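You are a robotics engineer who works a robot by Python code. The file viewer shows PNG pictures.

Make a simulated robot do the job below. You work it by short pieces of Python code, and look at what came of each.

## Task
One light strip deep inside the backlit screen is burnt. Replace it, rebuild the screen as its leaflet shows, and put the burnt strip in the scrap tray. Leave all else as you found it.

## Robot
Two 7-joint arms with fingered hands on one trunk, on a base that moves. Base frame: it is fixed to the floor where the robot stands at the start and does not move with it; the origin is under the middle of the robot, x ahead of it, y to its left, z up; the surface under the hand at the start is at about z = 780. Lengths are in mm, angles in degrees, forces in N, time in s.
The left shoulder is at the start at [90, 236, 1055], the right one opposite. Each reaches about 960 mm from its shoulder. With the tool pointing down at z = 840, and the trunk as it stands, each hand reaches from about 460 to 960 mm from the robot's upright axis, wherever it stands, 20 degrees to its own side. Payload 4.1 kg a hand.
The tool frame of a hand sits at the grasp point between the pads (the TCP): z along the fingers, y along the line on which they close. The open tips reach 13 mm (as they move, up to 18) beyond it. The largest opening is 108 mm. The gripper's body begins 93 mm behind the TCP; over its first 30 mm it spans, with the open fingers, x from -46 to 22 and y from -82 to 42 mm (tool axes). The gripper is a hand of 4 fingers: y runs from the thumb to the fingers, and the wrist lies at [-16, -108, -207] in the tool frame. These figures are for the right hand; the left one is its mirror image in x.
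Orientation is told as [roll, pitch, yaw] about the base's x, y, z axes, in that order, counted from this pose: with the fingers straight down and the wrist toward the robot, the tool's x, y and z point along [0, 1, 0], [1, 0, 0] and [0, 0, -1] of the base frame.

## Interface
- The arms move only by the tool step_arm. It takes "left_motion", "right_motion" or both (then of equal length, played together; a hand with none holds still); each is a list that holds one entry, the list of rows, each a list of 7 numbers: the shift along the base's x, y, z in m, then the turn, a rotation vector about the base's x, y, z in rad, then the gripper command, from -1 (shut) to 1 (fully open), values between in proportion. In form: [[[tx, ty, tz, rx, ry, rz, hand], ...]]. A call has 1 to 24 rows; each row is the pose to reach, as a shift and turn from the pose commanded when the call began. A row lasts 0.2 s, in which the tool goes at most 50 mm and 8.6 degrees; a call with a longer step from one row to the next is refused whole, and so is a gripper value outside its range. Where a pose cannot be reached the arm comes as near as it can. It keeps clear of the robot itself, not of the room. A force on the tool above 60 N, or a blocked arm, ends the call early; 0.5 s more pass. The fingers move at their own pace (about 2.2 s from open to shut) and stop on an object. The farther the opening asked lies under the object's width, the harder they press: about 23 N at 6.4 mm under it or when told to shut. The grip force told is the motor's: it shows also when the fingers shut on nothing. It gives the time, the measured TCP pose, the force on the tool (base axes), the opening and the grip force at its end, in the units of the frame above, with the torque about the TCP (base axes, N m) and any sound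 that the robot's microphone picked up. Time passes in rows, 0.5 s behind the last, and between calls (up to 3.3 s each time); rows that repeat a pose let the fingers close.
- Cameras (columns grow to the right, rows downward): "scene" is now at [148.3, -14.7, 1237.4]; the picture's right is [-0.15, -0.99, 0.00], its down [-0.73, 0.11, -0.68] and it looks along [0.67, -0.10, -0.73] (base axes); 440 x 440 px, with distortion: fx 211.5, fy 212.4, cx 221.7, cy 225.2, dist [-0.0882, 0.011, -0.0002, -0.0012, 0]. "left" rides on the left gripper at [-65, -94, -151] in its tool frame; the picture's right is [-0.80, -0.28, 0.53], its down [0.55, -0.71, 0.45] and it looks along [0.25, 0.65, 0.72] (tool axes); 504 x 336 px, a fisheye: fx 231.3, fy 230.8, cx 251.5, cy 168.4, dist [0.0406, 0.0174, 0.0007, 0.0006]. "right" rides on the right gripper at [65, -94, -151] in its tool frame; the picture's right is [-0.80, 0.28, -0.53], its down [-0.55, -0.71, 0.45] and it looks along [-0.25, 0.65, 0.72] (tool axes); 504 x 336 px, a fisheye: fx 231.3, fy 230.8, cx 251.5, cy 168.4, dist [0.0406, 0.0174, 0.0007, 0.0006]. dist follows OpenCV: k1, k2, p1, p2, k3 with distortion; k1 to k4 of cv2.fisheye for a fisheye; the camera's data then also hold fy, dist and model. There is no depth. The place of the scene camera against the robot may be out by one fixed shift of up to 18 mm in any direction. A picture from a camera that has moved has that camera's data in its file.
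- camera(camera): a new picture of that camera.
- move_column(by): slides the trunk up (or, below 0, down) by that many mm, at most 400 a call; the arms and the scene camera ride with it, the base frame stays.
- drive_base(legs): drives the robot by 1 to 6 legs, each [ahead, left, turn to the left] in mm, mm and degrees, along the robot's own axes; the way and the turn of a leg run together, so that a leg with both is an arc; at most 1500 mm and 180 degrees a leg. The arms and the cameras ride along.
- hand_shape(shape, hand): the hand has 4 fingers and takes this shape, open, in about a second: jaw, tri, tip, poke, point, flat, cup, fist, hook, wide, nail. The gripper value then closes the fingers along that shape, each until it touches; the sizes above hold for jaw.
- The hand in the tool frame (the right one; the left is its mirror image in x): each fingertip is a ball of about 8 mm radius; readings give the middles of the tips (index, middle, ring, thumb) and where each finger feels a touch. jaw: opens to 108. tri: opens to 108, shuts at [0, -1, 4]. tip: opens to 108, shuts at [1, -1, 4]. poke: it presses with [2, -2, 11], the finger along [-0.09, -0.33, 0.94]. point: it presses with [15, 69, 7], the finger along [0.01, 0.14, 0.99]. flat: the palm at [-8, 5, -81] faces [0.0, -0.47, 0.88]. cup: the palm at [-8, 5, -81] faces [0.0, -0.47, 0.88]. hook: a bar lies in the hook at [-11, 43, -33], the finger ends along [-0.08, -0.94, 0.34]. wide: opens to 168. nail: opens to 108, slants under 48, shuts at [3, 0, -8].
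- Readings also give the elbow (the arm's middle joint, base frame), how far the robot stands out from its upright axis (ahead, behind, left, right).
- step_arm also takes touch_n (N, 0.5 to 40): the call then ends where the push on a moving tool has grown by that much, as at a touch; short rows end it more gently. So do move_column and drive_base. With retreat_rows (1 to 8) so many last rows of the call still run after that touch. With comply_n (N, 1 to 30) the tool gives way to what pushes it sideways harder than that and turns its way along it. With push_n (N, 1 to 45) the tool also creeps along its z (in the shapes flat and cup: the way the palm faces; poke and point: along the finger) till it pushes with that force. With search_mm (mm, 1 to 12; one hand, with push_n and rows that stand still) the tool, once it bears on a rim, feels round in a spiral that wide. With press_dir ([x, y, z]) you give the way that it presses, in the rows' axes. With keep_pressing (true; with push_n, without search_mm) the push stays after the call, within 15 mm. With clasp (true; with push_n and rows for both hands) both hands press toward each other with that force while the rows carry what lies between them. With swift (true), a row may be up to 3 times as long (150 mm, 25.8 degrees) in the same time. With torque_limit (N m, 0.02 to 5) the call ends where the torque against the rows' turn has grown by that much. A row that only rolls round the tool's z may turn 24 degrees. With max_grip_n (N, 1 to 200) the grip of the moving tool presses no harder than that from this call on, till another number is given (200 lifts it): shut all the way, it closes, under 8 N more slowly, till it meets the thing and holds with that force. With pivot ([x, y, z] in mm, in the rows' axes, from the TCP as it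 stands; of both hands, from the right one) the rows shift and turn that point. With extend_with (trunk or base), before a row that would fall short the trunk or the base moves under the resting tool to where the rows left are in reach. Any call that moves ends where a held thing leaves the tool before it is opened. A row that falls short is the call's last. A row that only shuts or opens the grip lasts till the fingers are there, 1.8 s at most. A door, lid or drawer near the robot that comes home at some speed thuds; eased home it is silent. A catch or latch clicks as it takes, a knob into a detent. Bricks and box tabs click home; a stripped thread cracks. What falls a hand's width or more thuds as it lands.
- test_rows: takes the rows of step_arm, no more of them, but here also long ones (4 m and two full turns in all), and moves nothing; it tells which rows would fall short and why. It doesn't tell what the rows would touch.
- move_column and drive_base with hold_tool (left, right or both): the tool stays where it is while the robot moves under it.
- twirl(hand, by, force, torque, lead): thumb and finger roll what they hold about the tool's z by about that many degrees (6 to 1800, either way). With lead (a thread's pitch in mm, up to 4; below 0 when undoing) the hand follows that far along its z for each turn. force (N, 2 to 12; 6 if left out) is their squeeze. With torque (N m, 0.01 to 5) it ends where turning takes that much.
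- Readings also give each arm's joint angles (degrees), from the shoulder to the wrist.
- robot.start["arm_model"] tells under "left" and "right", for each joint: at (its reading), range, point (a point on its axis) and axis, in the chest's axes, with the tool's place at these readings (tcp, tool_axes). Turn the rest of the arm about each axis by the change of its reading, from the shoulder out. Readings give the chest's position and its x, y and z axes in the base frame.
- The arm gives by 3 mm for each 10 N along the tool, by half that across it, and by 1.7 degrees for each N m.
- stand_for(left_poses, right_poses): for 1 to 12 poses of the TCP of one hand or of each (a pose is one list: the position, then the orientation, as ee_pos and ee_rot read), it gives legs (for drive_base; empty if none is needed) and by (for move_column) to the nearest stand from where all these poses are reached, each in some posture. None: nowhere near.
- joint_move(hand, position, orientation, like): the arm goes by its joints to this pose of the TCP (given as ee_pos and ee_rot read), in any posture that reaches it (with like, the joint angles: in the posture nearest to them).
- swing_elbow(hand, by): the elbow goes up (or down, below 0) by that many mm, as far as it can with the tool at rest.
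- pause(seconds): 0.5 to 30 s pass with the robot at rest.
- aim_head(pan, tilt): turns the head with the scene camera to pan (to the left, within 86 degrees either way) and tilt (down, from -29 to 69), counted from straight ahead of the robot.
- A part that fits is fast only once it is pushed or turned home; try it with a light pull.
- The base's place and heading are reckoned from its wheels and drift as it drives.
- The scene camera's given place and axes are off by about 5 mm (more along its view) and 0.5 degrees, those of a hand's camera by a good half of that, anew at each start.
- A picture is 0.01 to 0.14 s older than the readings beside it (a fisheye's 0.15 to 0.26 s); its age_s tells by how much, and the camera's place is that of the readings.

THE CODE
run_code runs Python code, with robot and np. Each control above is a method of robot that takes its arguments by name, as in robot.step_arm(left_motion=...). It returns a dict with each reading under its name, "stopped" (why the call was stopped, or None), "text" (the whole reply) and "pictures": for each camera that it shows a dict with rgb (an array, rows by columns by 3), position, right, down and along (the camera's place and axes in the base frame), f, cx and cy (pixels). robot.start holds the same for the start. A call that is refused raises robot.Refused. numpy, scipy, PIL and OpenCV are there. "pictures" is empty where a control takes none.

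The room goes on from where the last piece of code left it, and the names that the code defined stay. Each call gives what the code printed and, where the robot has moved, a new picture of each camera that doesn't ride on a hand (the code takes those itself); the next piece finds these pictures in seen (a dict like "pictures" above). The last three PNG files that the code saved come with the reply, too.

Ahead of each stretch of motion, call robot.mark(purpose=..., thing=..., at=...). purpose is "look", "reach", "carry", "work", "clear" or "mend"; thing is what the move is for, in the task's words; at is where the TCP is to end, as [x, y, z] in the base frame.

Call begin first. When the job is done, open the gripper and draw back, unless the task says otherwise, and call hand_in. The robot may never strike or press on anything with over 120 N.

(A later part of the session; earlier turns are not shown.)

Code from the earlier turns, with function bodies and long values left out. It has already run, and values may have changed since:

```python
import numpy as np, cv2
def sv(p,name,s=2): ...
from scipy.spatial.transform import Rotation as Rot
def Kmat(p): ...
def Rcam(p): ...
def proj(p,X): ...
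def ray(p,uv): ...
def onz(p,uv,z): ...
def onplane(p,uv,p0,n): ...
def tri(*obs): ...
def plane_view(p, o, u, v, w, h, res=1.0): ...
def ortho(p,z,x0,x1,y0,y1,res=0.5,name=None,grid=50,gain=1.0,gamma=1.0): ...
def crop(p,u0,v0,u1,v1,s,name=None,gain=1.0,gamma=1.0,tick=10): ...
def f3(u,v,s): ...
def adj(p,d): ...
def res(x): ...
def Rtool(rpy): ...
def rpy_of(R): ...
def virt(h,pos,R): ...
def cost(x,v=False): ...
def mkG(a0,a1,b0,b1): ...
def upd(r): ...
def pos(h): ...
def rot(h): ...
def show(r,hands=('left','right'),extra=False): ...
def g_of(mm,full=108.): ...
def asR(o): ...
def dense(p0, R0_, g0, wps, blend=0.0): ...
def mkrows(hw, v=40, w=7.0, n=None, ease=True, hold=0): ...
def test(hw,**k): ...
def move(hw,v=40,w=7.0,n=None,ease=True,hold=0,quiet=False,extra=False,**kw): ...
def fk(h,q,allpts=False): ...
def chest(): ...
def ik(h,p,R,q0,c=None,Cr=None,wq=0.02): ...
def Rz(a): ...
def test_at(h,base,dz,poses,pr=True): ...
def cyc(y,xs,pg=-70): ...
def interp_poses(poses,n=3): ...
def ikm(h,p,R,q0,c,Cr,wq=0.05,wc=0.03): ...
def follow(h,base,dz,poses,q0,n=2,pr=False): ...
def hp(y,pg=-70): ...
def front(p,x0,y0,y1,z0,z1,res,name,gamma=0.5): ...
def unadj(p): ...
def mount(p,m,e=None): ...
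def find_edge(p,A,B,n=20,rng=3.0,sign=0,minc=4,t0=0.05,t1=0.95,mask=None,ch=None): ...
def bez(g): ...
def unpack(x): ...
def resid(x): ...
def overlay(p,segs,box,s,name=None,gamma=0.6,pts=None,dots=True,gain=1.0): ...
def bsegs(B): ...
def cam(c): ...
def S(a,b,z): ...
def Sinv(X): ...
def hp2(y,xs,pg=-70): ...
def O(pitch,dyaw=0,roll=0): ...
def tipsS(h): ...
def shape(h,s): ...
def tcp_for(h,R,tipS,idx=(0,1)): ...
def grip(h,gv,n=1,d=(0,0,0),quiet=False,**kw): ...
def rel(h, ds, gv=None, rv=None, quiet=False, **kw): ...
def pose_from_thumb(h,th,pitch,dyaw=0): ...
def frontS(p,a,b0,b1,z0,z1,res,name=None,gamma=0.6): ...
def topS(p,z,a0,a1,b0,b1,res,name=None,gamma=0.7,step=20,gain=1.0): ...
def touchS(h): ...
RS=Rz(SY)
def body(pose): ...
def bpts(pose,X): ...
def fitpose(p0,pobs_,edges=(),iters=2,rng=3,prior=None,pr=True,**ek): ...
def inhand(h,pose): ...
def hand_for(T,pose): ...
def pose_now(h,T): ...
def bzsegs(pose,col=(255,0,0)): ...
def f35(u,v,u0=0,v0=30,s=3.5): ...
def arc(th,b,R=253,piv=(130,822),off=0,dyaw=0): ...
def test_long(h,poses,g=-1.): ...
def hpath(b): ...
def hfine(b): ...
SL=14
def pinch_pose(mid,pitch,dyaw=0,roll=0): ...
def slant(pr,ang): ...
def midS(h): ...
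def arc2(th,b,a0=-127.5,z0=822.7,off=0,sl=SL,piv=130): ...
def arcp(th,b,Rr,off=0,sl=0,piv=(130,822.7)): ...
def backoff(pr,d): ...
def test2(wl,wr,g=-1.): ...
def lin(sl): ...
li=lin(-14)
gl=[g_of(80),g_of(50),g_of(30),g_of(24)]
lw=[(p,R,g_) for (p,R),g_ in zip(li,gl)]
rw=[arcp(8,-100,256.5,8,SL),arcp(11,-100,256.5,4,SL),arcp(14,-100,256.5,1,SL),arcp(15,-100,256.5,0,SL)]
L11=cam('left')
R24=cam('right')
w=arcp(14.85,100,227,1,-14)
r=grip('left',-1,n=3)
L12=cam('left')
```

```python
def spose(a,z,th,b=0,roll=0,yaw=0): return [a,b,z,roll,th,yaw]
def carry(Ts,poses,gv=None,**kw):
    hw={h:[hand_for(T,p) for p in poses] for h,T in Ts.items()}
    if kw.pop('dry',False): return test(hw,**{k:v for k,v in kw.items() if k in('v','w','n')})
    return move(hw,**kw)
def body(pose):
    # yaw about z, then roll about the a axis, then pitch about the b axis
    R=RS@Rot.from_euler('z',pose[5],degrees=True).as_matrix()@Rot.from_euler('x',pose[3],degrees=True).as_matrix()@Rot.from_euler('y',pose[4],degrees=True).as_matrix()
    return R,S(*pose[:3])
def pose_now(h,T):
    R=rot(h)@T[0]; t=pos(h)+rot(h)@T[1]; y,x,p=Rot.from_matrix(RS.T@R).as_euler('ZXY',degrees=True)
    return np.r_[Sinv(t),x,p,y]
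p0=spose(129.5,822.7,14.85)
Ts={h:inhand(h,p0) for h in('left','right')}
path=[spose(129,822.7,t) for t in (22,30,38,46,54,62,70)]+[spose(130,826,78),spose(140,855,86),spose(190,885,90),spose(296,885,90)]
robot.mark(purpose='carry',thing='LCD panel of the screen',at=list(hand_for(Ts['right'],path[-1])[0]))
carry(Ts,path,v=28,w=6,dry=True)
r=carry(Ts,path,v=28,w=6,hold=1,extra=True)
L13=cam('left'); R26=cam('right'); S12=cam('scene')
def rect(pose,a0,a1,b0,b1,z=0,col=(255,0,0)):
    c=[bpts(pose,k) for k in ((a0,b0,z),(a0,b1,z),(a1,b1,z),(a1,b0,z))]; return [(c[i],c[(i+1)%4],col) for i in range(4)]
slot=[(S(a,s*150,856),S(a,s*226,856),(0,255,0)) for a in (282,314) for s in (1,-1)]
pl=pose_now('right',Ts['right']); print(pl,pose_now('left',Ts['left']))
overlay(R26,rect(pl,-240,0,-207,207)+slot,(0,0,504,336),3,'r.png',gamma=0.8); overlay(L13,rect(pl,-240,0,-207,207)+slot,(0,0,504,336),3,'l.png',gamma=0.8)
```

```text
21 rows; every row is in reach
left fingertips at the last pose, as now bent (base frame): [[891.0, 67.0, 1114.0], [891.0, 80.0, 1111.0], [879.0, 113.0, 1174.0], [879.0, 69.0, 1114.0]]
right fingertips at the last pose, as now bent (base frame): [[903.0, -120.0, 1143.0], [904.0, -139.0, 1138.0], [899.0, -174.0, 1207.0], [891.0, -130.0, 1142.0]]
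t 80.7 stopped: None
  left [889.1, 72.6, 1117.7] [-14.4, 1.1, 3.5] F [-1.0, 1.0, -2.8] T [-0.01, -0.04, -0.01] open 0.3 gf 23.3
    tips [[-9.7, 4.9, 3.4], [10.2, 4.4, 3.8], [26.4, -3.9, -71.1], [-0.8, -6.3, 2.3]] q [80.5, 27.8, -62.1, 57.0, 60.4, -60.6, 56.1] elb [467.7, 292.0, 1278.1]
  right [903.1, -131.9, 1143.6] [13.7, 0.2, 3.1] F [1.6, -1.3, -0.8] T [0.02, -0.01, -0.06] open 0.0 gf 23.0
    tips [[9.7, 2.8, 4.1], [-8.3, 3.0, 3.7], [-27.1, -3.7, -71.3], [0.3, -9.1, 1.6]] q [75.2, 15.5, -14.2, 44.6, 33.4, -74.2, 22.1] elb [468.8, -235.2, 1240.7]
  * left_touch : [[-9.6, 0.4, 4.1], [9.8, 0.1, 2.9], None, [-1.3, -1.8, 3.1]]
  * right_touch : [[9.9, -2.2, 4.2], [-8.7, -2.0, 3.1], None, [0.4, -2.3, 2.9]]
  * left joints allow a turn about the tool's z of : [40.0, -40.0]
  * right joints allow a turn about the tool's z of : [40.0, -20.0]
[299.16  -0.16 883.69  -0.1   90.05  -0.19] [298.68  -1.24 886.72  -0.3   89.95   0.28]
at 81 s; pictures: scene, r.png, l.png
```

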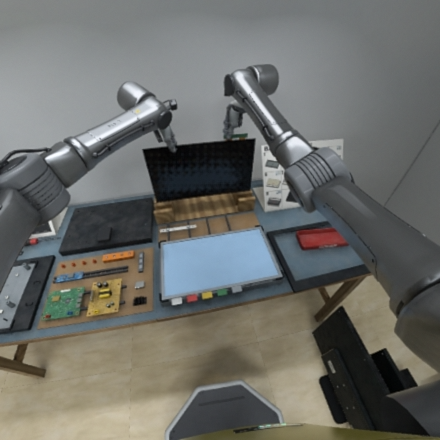

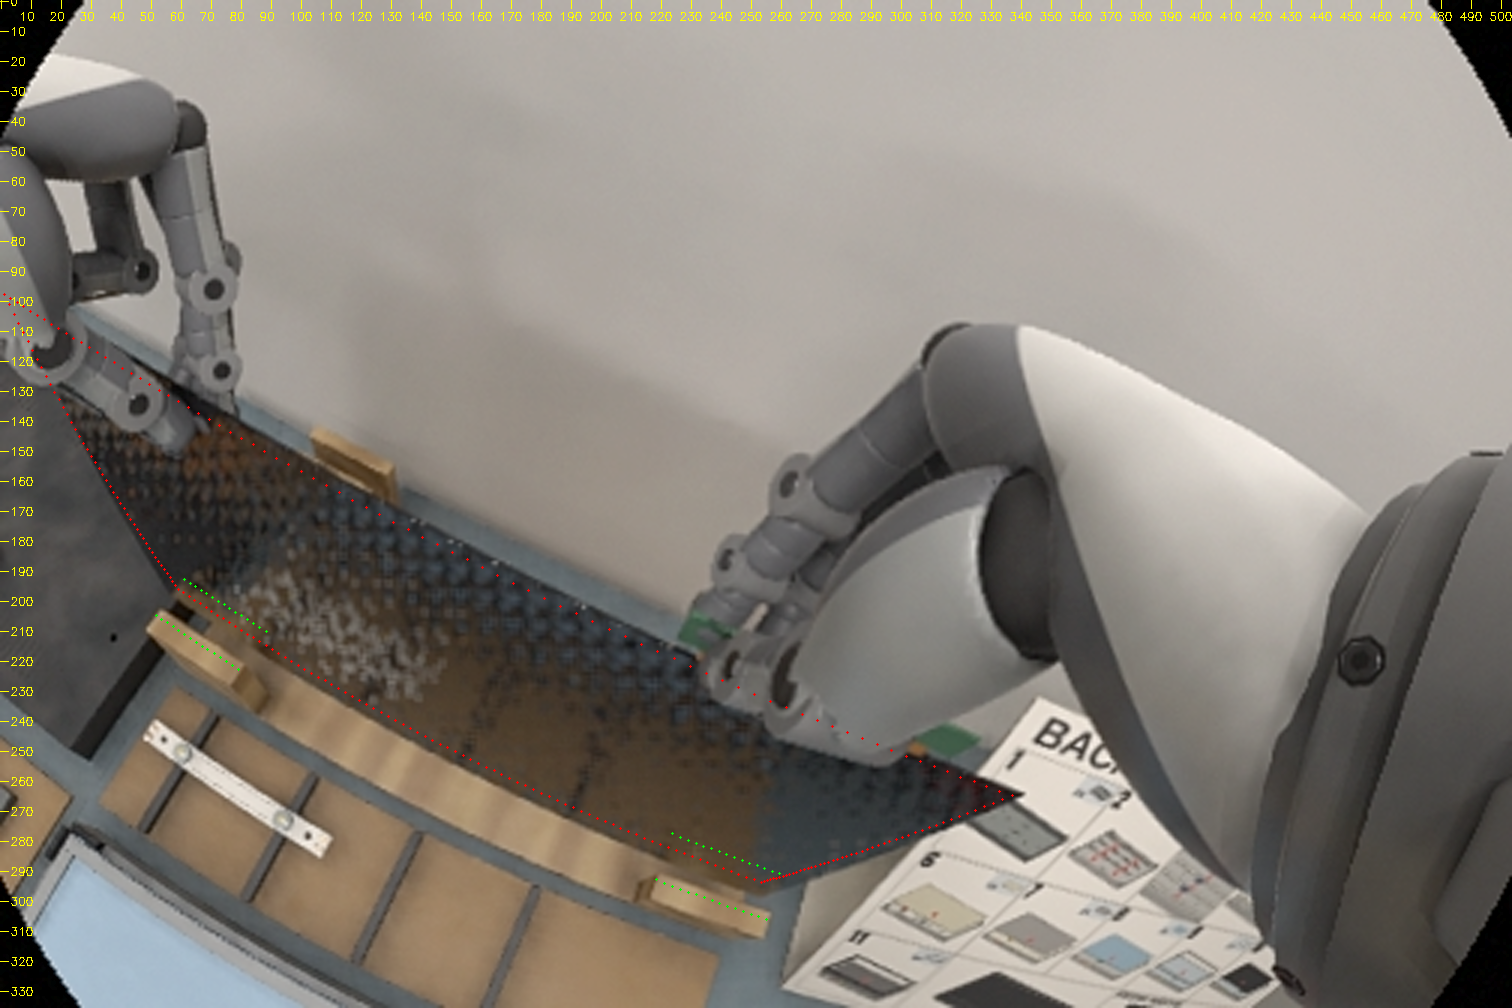

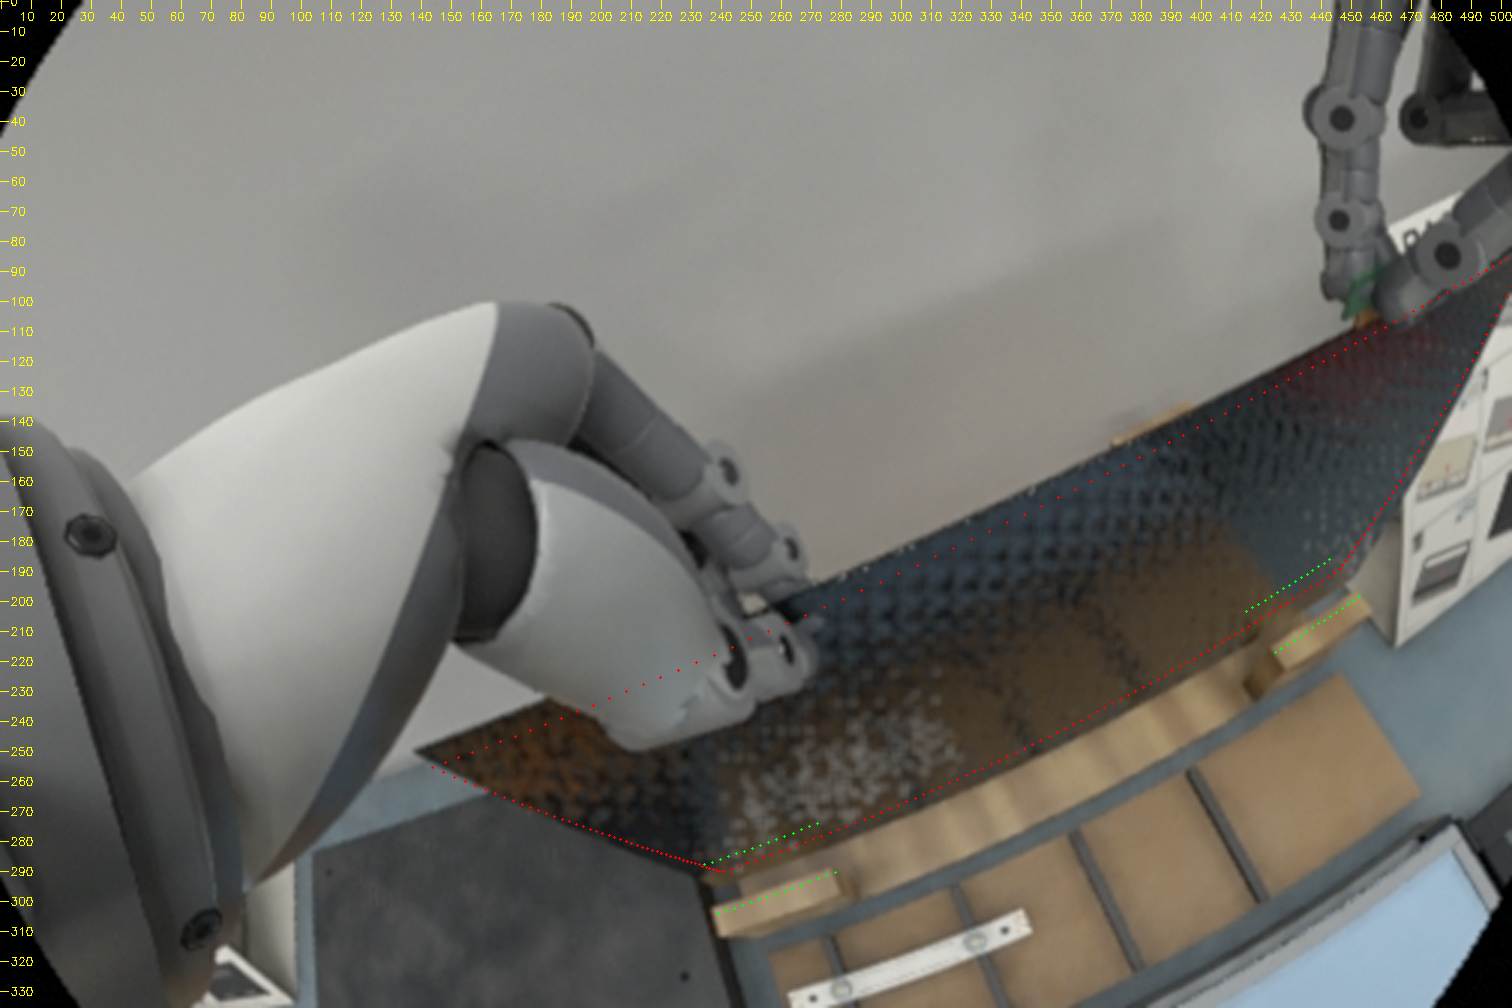

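```python
robot.mark(purpose='carry',thing='LCD panel of the screen',at=list(hand_for(Ts['right'],spose(313,786,88))[0]))
r=carry(Ts,[spose(305,850,90),spose(312,798,89)],v=18,quiet=True)
r=carry(Ts,[spose(313,780,88)],v=3,ease=False,touch_n=3)
print(pose_now('right',Ts['right']),pose_now('left',Ts['left']))
```

```text
t 85.1 stopped: stopped in row 7 (right hand): the force on the tool changed by as much as was asked; the commanded pose now lies on the row's line, as far along as the tool got
  left [895.2, 73.0, 1016.4] [-14.2, -0.6, 2.9] F [0.4, -1.3, -2.5] T [-0.01, 0.0, -0.09] open 0.3 gf 22.9
  right [907.3, -130.9, 1045.0] [13.9, -1.9, 3.7] F [0.6, 2.2, -0.3] T [0.02, 0.01, 0.05] open 0.0 gf 22.7
  * left_touch : [[-8.8, -0.7, 3.8], [10.1, 0.6, 2.4], None, [-0.4, -2.2, 2.8]]
  * right_touch : [[9.1, -1.1, 4.7], [-10.7, -2.3, 3.2], None, [0.7, -3.9, 2.4]]
  * left joints allow a turn about the tool's z of : [30.0, -30.0]
  * right joints allow a turn about the tool's z of : [40.0, -20.0]
  * stopped in row 7 (right hand) : the force on the tool changed by as much as was asked; the commanded pose now lies on the row's line, as far along as the tool got
[311.84   1.51 785.5    0.1   87.95   0.42] [310.57  -0.44 785.11  -0.11  88.25  -0.32]
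at 85 s; pictures: scene
```

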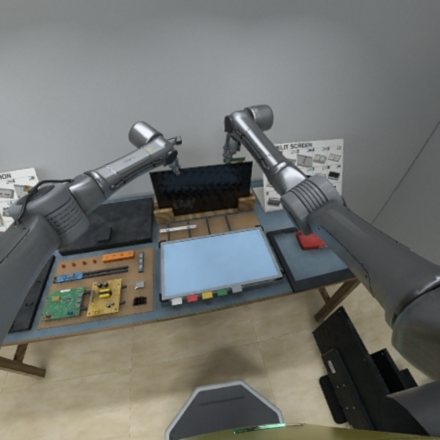

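```python
robot.mark(purpose='carry',thing='LCD panel of the screen',at=list(hand_for(Ts['right'],spose(311,784.5,71))[0]))
r=carry(Ts,[spose(311,784.5,80),spose(311,784.5,71)],v=14,w=4,hold=2)
pl=pose_now('right',Ts['right']); print(pl,pose_now('left',Ts['left']))
L14=cam('left'); R27=cam('right')
slot=[(S(a,s*150,856),S(a,s*226,856),(0,255,0)) for a in (270,286,314) for s in (1,-1)]
overlay(R27,rect(pl,-241,0,-208,208)+slot,(0,80,400,336),3.7,'r.png',gamma=0.8); overlay(L14,rect(pl,-241,0,-208,208)+slot,(104,80,504,336),3.7,'l.png',gamma=0.8)
```

```text
t 87.4 stopped: None
  left [826.4, 68.5, 1005.5] [-14.0, -17.9, 3.3] F [-1.3, -3.1, -1.9] T [0.0, 0.01, 0.04] open 0.3 gf 22.8
  right [829.2, -136.8, 1033.2] [14.3, -18.8, 3.1] F [2.4, 2.7, 0.0] T [0.06, 0.04, -0.07] open 0.0 gf 22.6
  * left_mean force : [-1.59, -2.83, -1.66]
  * left_touch : [[-9.2, -0.8, 3.8], [10.0, 0.7, 2.6], None, [-1.3, -2.6, 1.4]]
  * right_mean force : [2.0, 2.9, -0.5]
  * right_touch : [[11.5, -1.6, 4.4], [-10.9, -2.1, 3.6], None, [0.7, -4.4, 3.0]]
  * left joints allow a turn about the tool's z of : [100.0, -100.0]
  * right joints allow a turn about the tool's z of : [120.0, -100.0]
[309.57   1.6  787.34   0.43  71.05  -0.03] [311.    -0.13 785.85   0.03  70.95   0.1 ]
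at 87 s; pictures: scene, r.png, l.png
```

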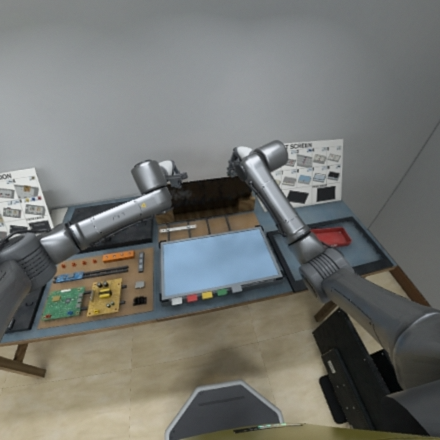

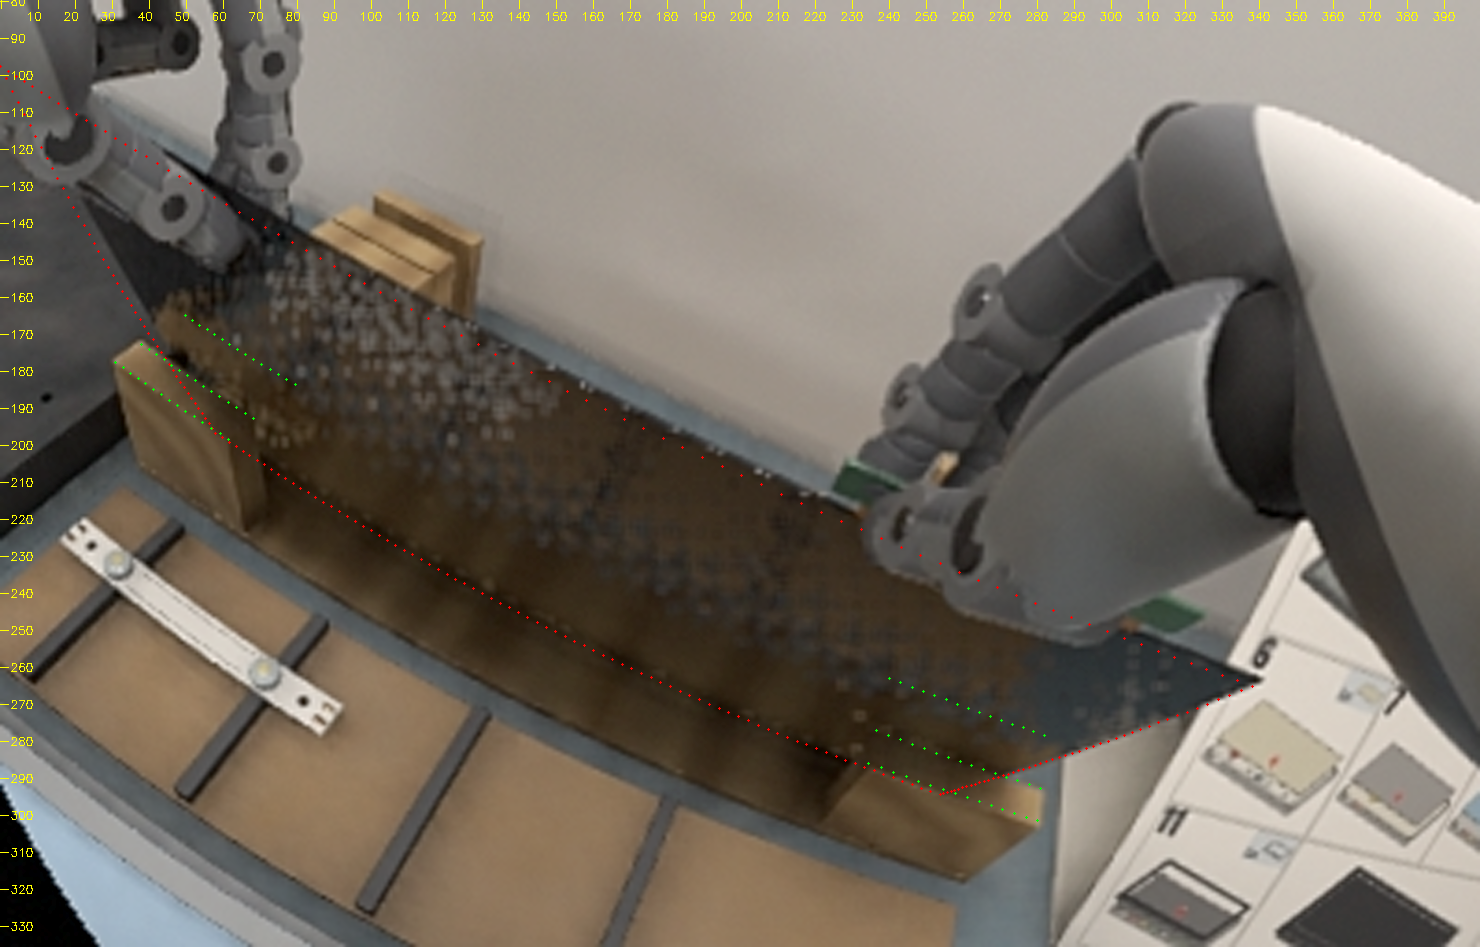

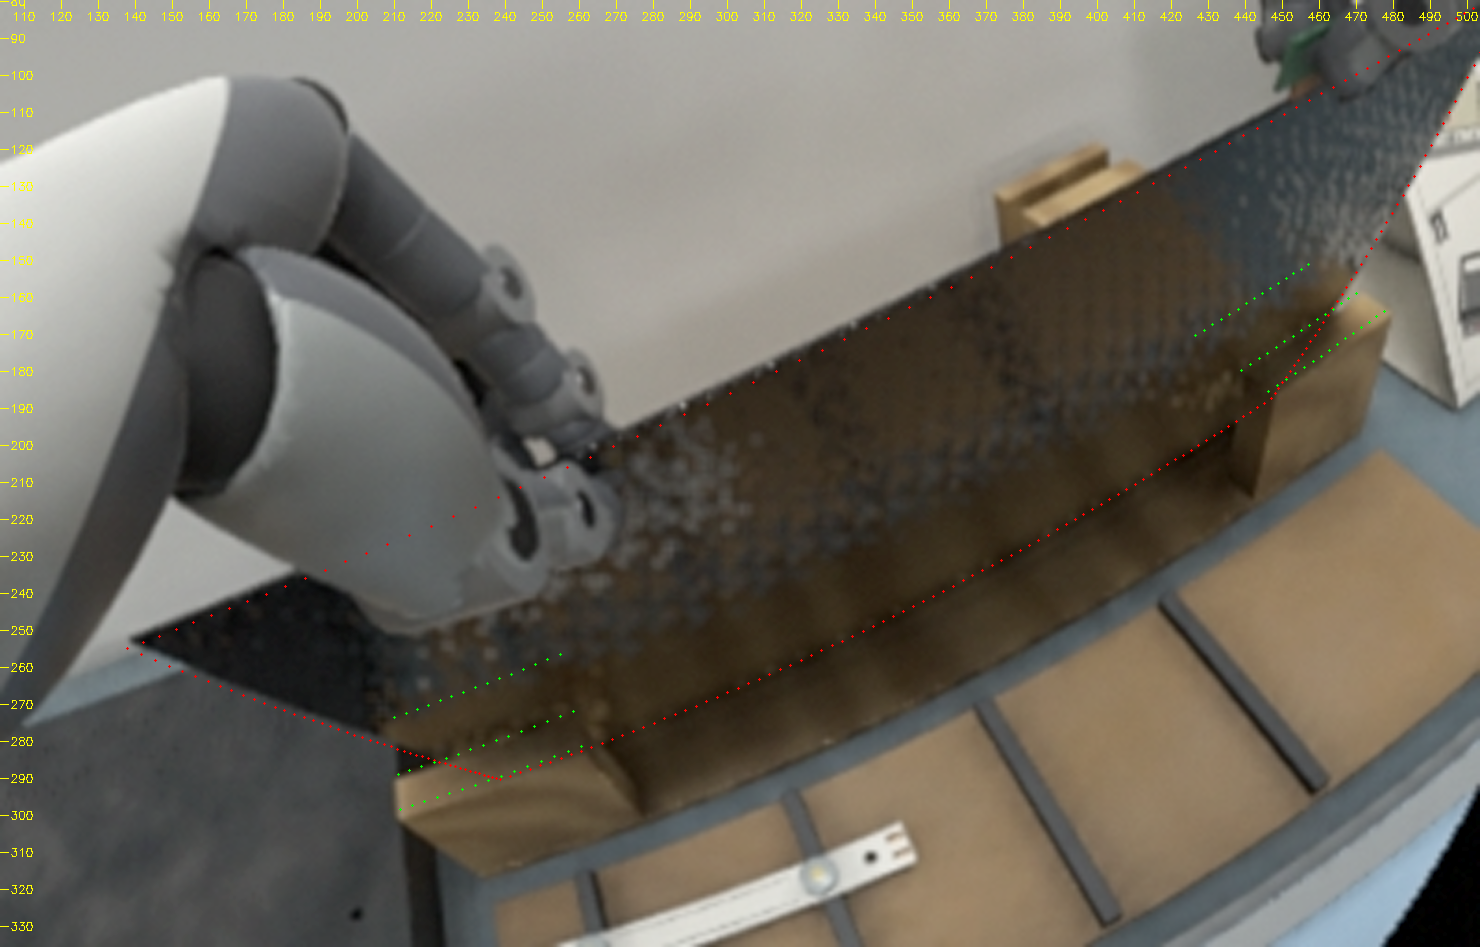

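```python
robot.mark(purpose='clear',thing='LCD panel of the screen',at=list(pos('right')))
REC={'lcd':{h:(pos(h),rot(h)) for h in('left','right')}}
r=move({h:[(pos(h),rot(h),g_of(24))] for h in('left','right')},n=4,ease=False,hold=2)
L15=cam('left'); R28=cam('right')
overlay(R28,rect(pl,-241,0,-208,208)+slot,(0,80,400,336),3.7,'r.png',gamma=0.8); overlay(L15,rect(pl,-241,0,-208,208)+slot,(104,80,504,336),3.7,'l.png',gamma=0.8)
```

```text
t 90.7 stopped: None
  left [828.0, 70.2, 1005.0] [-13.8, -17.9, 3.4] F [0.6, 0.6, 0.1] T [0.01, -0.02, 0.01] open 25.6 gf 0.1
  right [831.6, -138.3, 1031.1] [14.2, -18.7, 3.1] F [-0.9, 0.2, -0.3] T [0.01, 0.0, 0.0] open 24.3 gf 0.1
  * left_mean force : [-0.29, -0.57, -0.24]
  * right_mean force : [0.03, 0.53, 0.02]
  * right_touch : [None, None, None, [-0.1, -13.0, 3.0]]
  * left joints allow a turn about the tool's z of : [100.0, -100.0]
  * right joints allow a turn about the tool's z of : [120.0, -90.0]
at 91 s; pictures: scene, r.png, l.png
```

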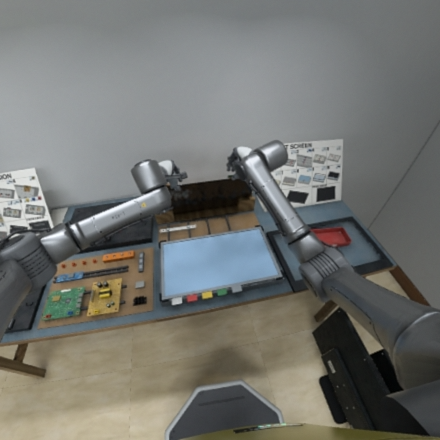

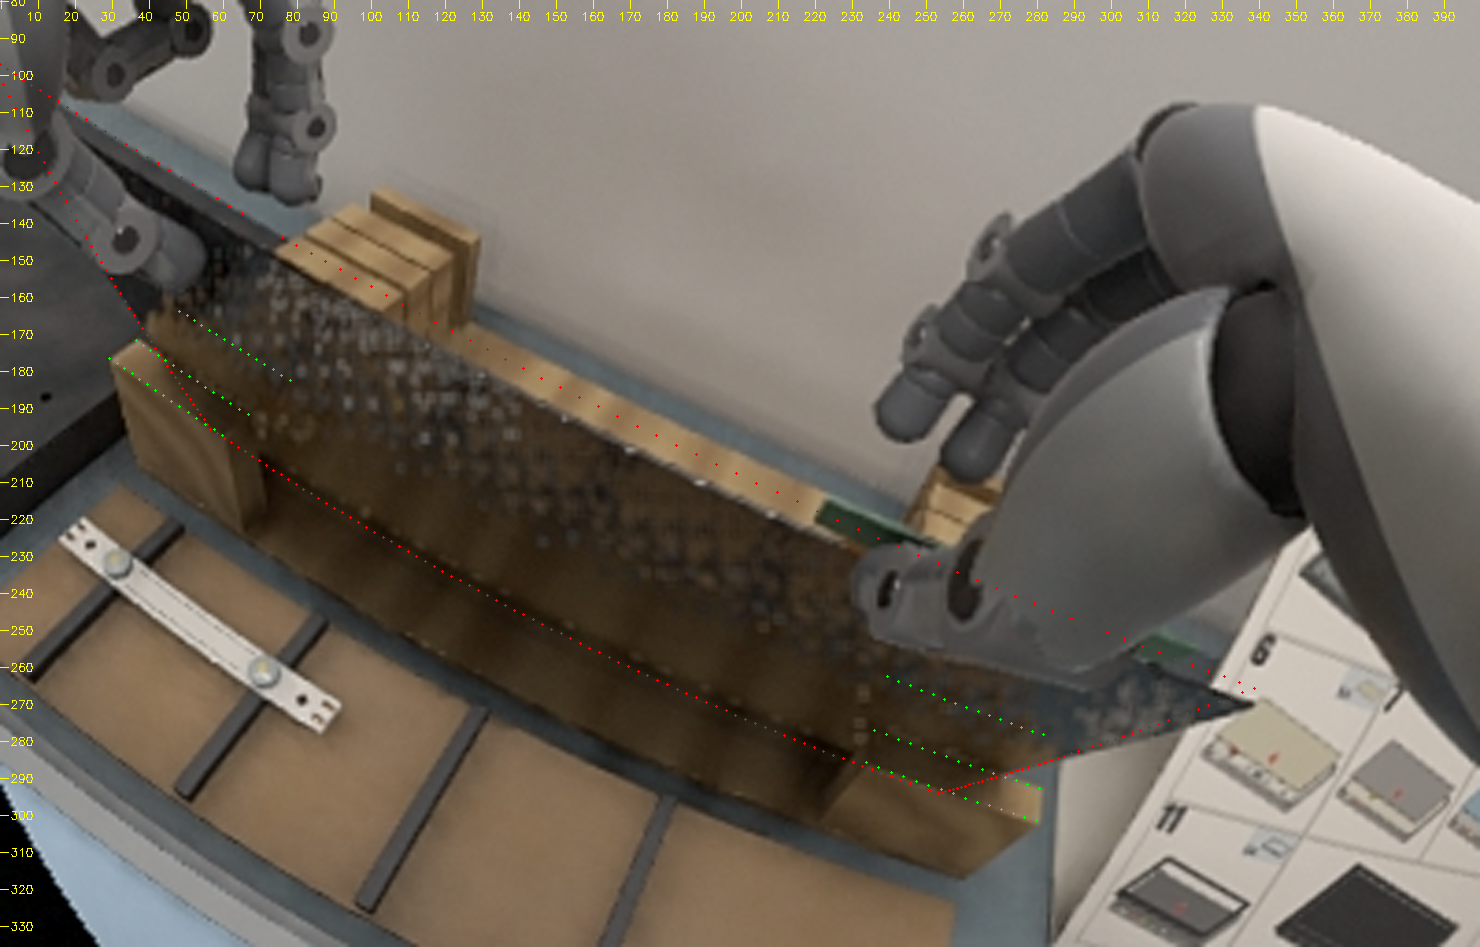

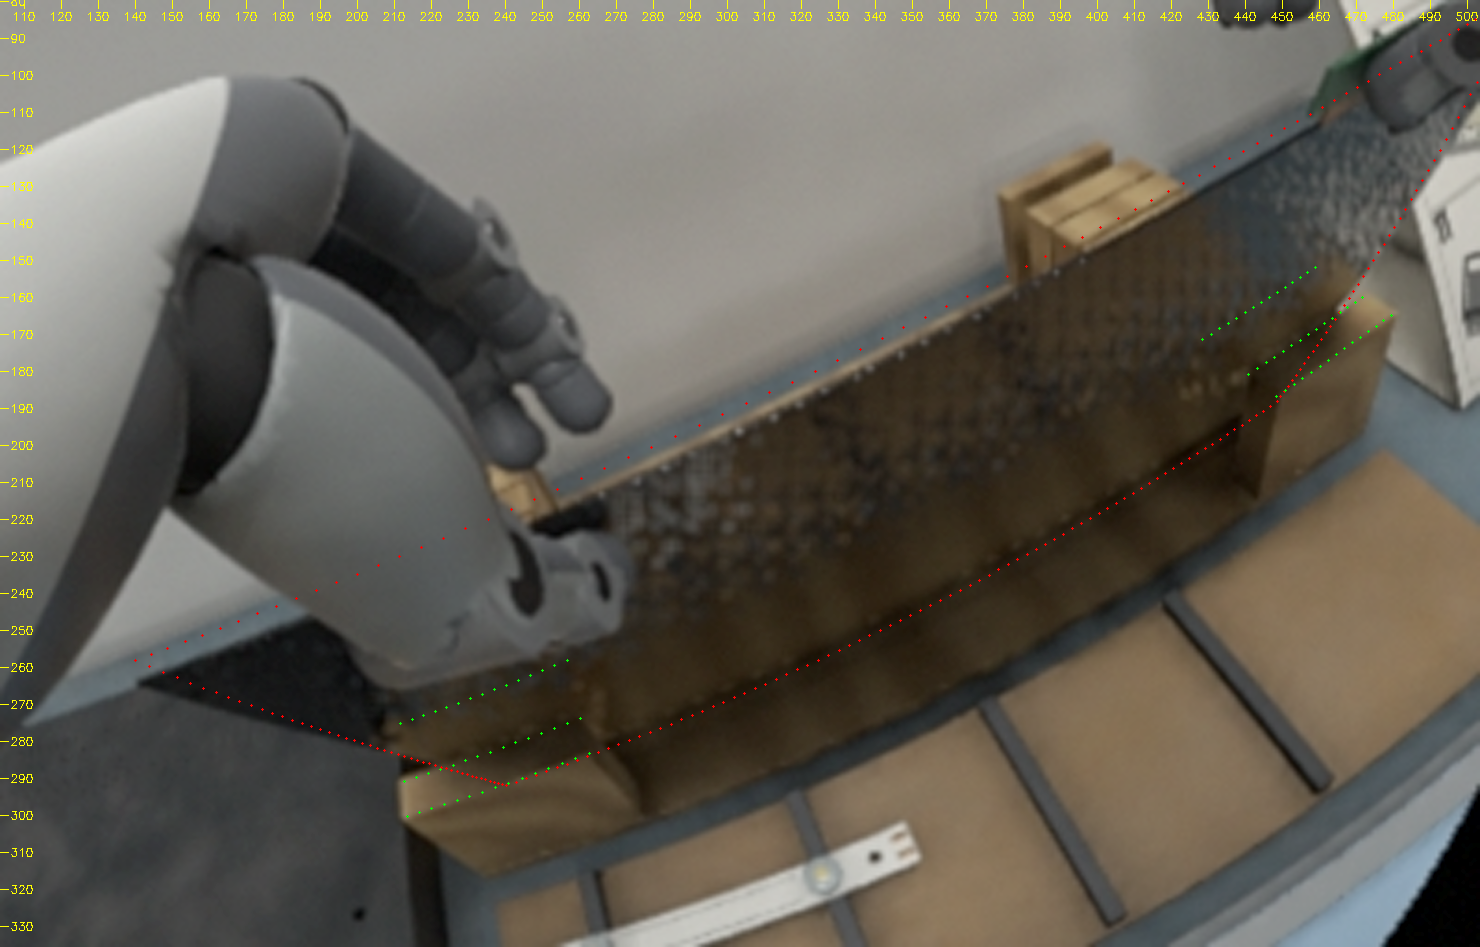

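```python
r=move({h:[(pos(h)-13*rot(h)[:,1],rot(h))] for h in('left','right')},n=4,ease=False,hold=1)
L16=cam('left'); R29=cam('right')
LC=dict(nl=(-241,208,0),nr=(-241,-208,0),fl=(0,208,0),fr=(0,-208,0))
pl2=fitpose(spose(314,786,68),[],[(R29,LC['nl'],LC['nr'],dict(t0=.35,t1=.7)),(L16,LC['nl'],LC['nr'],dict(t0=.35,t1=.8)),(L16,LC['nl'],LC['fl'],dict(t1=.6)),(R29,LC['nr'],LC['fr'],dict(t1=.6))],rng=6,prior=[3,5,1,1,5,1])
overlay(R29,rect(pl2,-241,0,-208,208)+slot,(0,80,400,336),3.7,'r.png',gamma=0.8); overlay(L16,rect(pl2,-241,0,-208,208)+slot,(104,80,504,336),3.7,'l.png',gamma=0.8)
```

```text
t 91.8 stopped: None
  left [814.5, 69.0, 1000.9] [-13.8, -17.9, 3.4] F [-0.3, -0.1, 0.2] T [0.01, -0.01, 0.01] open 25.6 gf 0.0
  right [817.9, -137.1, 1027.5] [14.2, -18.8, 3.1] F [-0.2, -0.1, 0.0] T [0.05, 0.01, 0.02] open 23.6 gf 0.1
  * left joints allow a turn about the tool's z of : [110.0, -110.0]
  * right joints allow a turn about the tool's z of : [120.0, -100.0]
pose [309.9   5.  790.2   0.6  68.5  -0.9] rms 1.23
 edges [(17, -1.1), (11, 1.0), (19, 0.0), (20, -0.0)]
at 92 s; pictures: scene, r.png, l.png
```

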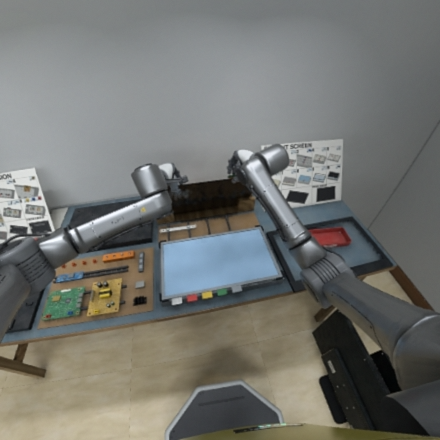

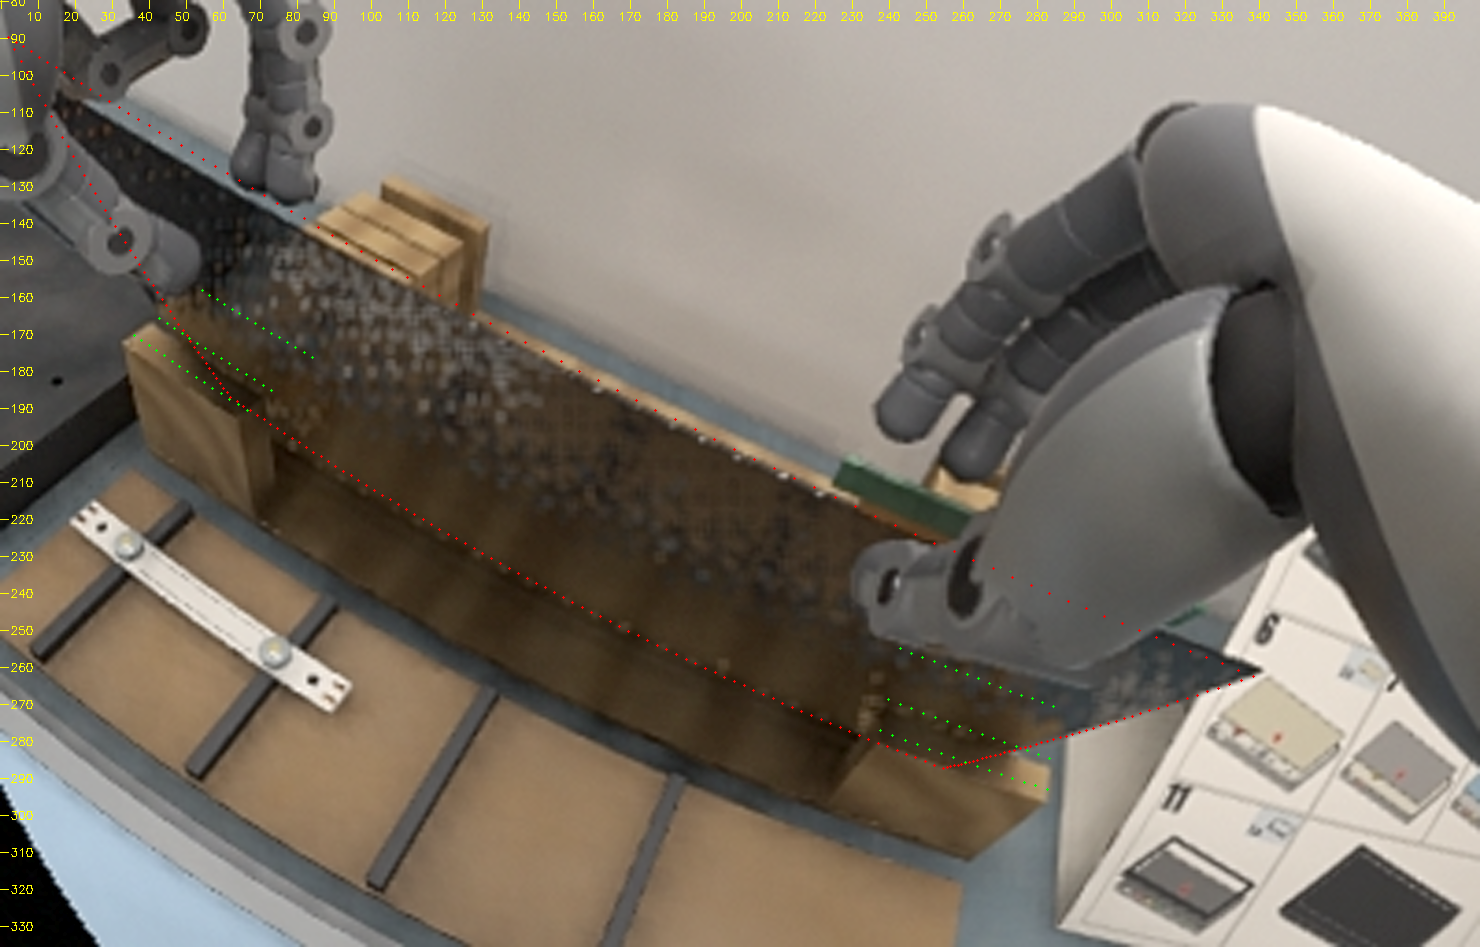

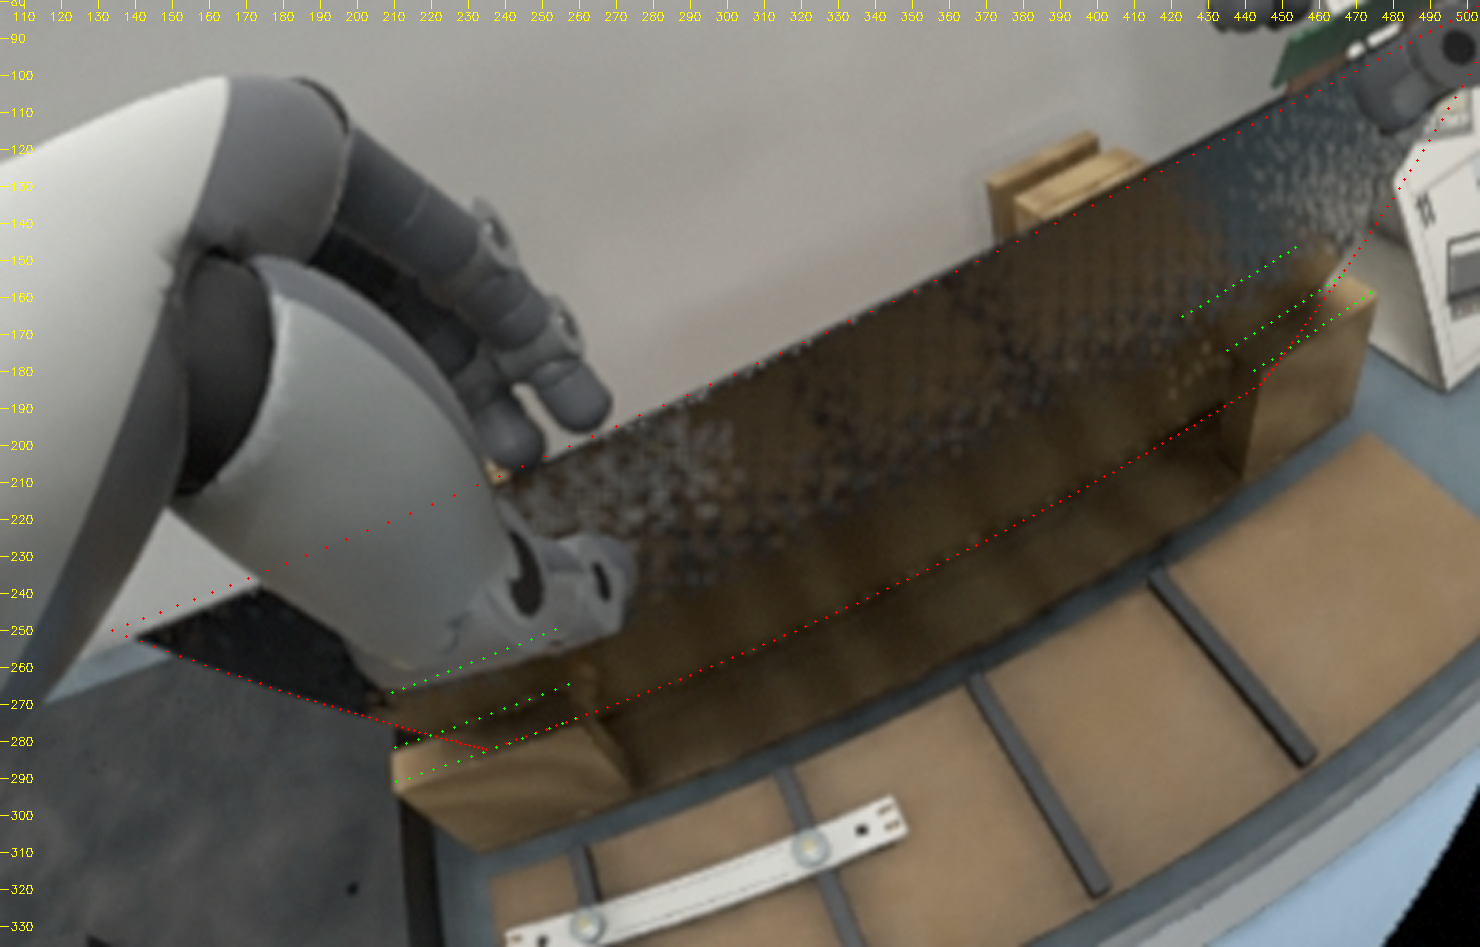

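```python
def pre(b,z,sl,d=26,pitch=-68): return slant(pinch_pose((-124.3-d,b,z+1.5),pitch),sl)
rw=[(*backoff((pos('right'),rot('right')),45),),(*slant(pinch_pose((60,-85,1040),-30),SL),),(*slant(pinch_pose((-100,-60,940),-52),SL),g_of(20)),(*slant(pinch_pose((-156,-45,860),-64),SL),g_of(16)),pre(-41,820.8,SL)]
lw=[(*backoff((pos('left'),rot('left')),45),),(S(110,170,1040),O(-17,-6,-8)),(S(10,280,970),O(-15,-15,0)),(S(-22,305,938),O(-15,-20,0)),(S(-30,310,930),O(-15,-20,0))]
test({'left':lw,'right':rw},v=45,w=7.5)
robot.mark(purpose='reach',thing='mid frame of the screen',at=list(rw[-1][0]))
r=move({'left':lw,'right':rw},v=[25,45,45,40,22],w=7.5,hold=1,extra=True); print(tipsS('right'))
R30=cam('right'); L17=cam('left'); sv(L17,'l.png',3); frontS(R30,-134,-190,200,790,850,0.27,'c.png')
```

```text
13 rows; every row is in reach
left fingertips at the last pose, as now bent (base frame): [[563.0, 246.0, 931.0], [569.0, 263.0, 932.0], [533.0, 293.0, 986.0], [530.0, 266.0, 922.0]]
right fingertips at the last pose, as now bent (base frame): [[454.0, -88.0, 841.0], [459.0, -107.0, 840.0], [397.0, -142.0, 836.0], [441.0, -99.0, 805.0]]
t 96.1 stopped: None
  left [547.2, 258.1, 930.0] [-0.4, -15.3, -16.2] F [0.6, 0.7, -0.3] T [0.01, 0.01, 0.01] open 25.6 gf 0.1
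    tips [[-9.8, 19.2, 3.4], [9.1, 20.1, 3.7], [28.0, -7.9, -60.0], [1.0, -19.9, 2.6]] q [26.7, 71.5, -65.2, 126.9, -2.8, -45.4, 80.1] elb [200.4, 583.1, 1178.4]
  right [447.5, -97.7, 822.8] [13.9, -68.0, 3.2] F [0.1, -1.0, 0.4] T [0.0, -0.02, -0.01] open 15.6 gf 0.1
    tips [[8.3, 16.3, 3.9], [-8.8, 16.6, 4.2], [-26.9, -7.8, -59.9], [-0.2, -16.3, 2.3]] q [-27.3, -2.3, -23.3, 94.1, -8.5, 35.3, 3.0] elb [-74.4, -203.7, 942.0]
  * left joints allow a turn about the tool's z of : [320.0, -80.0]
  * right joints allow a turn about the tool's z of : [0.0, -110.0]
[[-142.9  -32.5  837.2]
 [-138.7  -49.   835.9]
 [-201.7  -81.7  834.9]
 [-154.6  -41.1  806.8]]
at 96 s; pictures: scene, l.png, c.png
```

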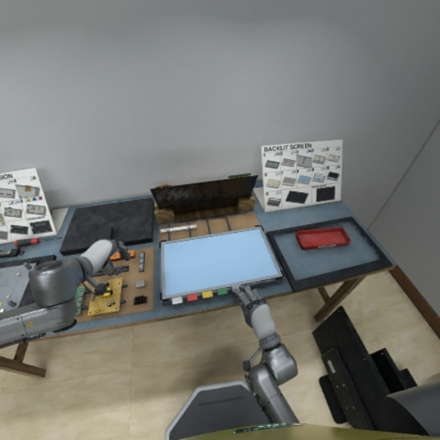

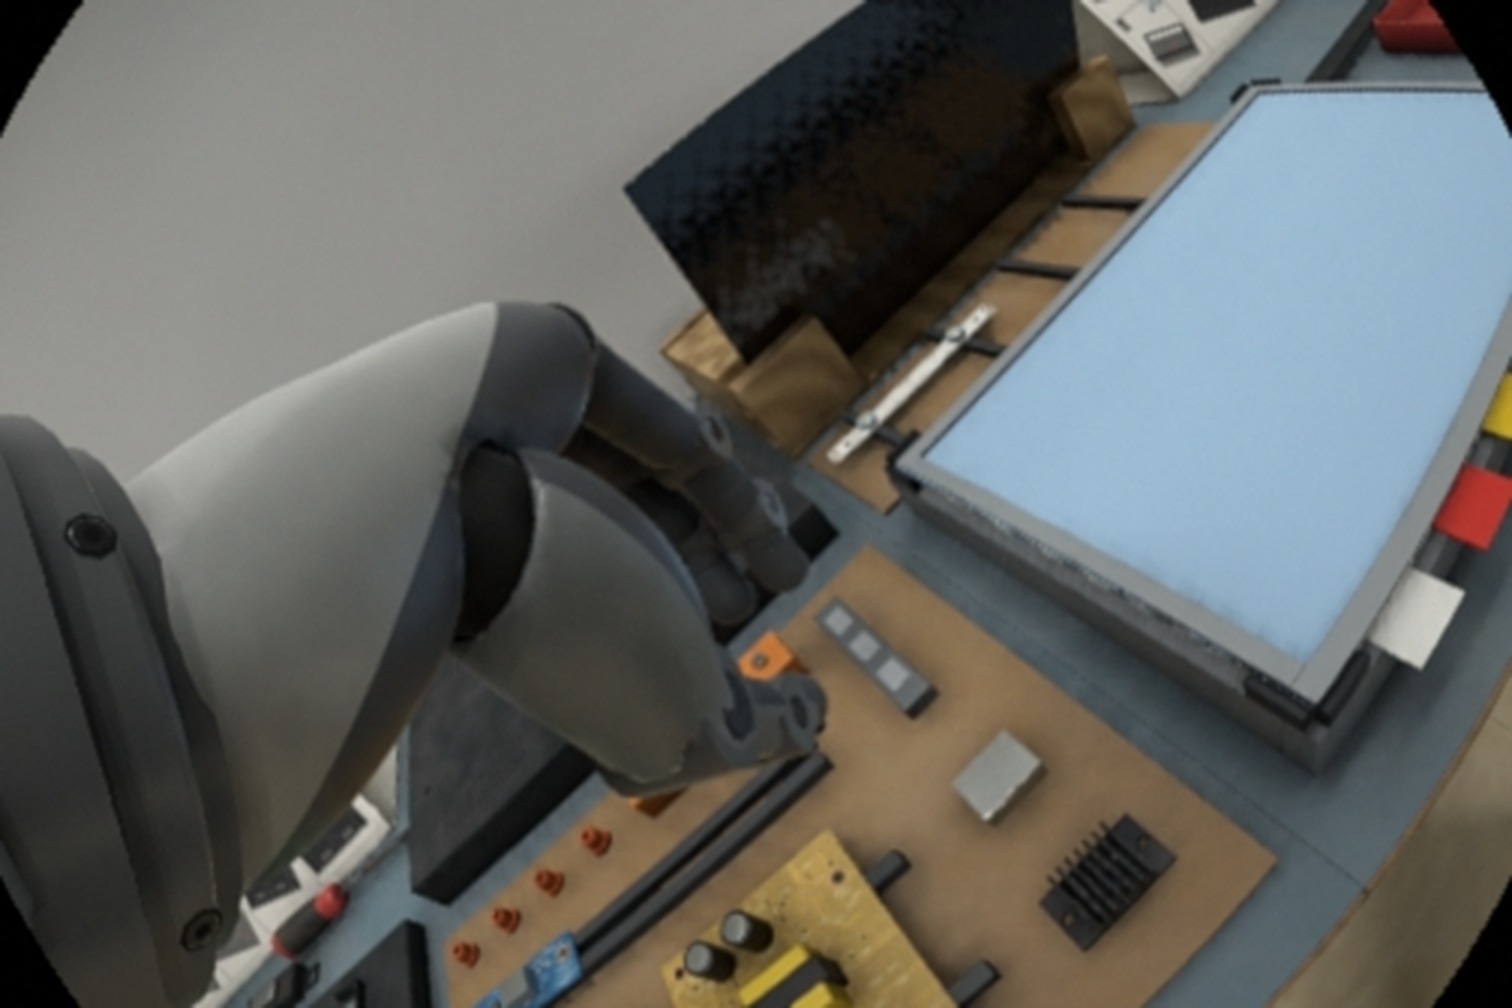

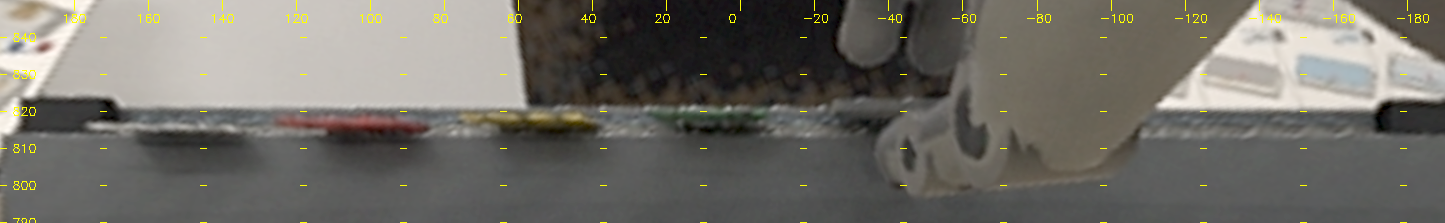

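```python
def sheetpath(z0): return [spose(130,z0,t) for t in (3,8,15,22,29,36,43)]+[spose(133,z0+12,50),spose(140,870,56),spose(165,960,63),spose(205,1045,69),spose(250,1060,72)]
downpath=[spose(262,1010,74),spose(286,915,76),spose(302,850,76),spose(309,812,73),spose(312,795,70)]
def nominal(b,Rr,sl,poses):
    out=[]
    for p in poses:
        off=max(0,22-p[4]*1.3)
        out.append(arcp(p[4],b,Rr,off,sl,piv=(p[0],p[1+1])))
    return out
for sl in (14,24):
    test_long('right',[slant(pinch_pose((-124.5,-41,821.3),-68),sl)]+nominal(-41,255,sl,sheetpath(821.3)+downpath))
```

```text
every row is in reach
every row is in reach
at 96 s; pictures: scene
```

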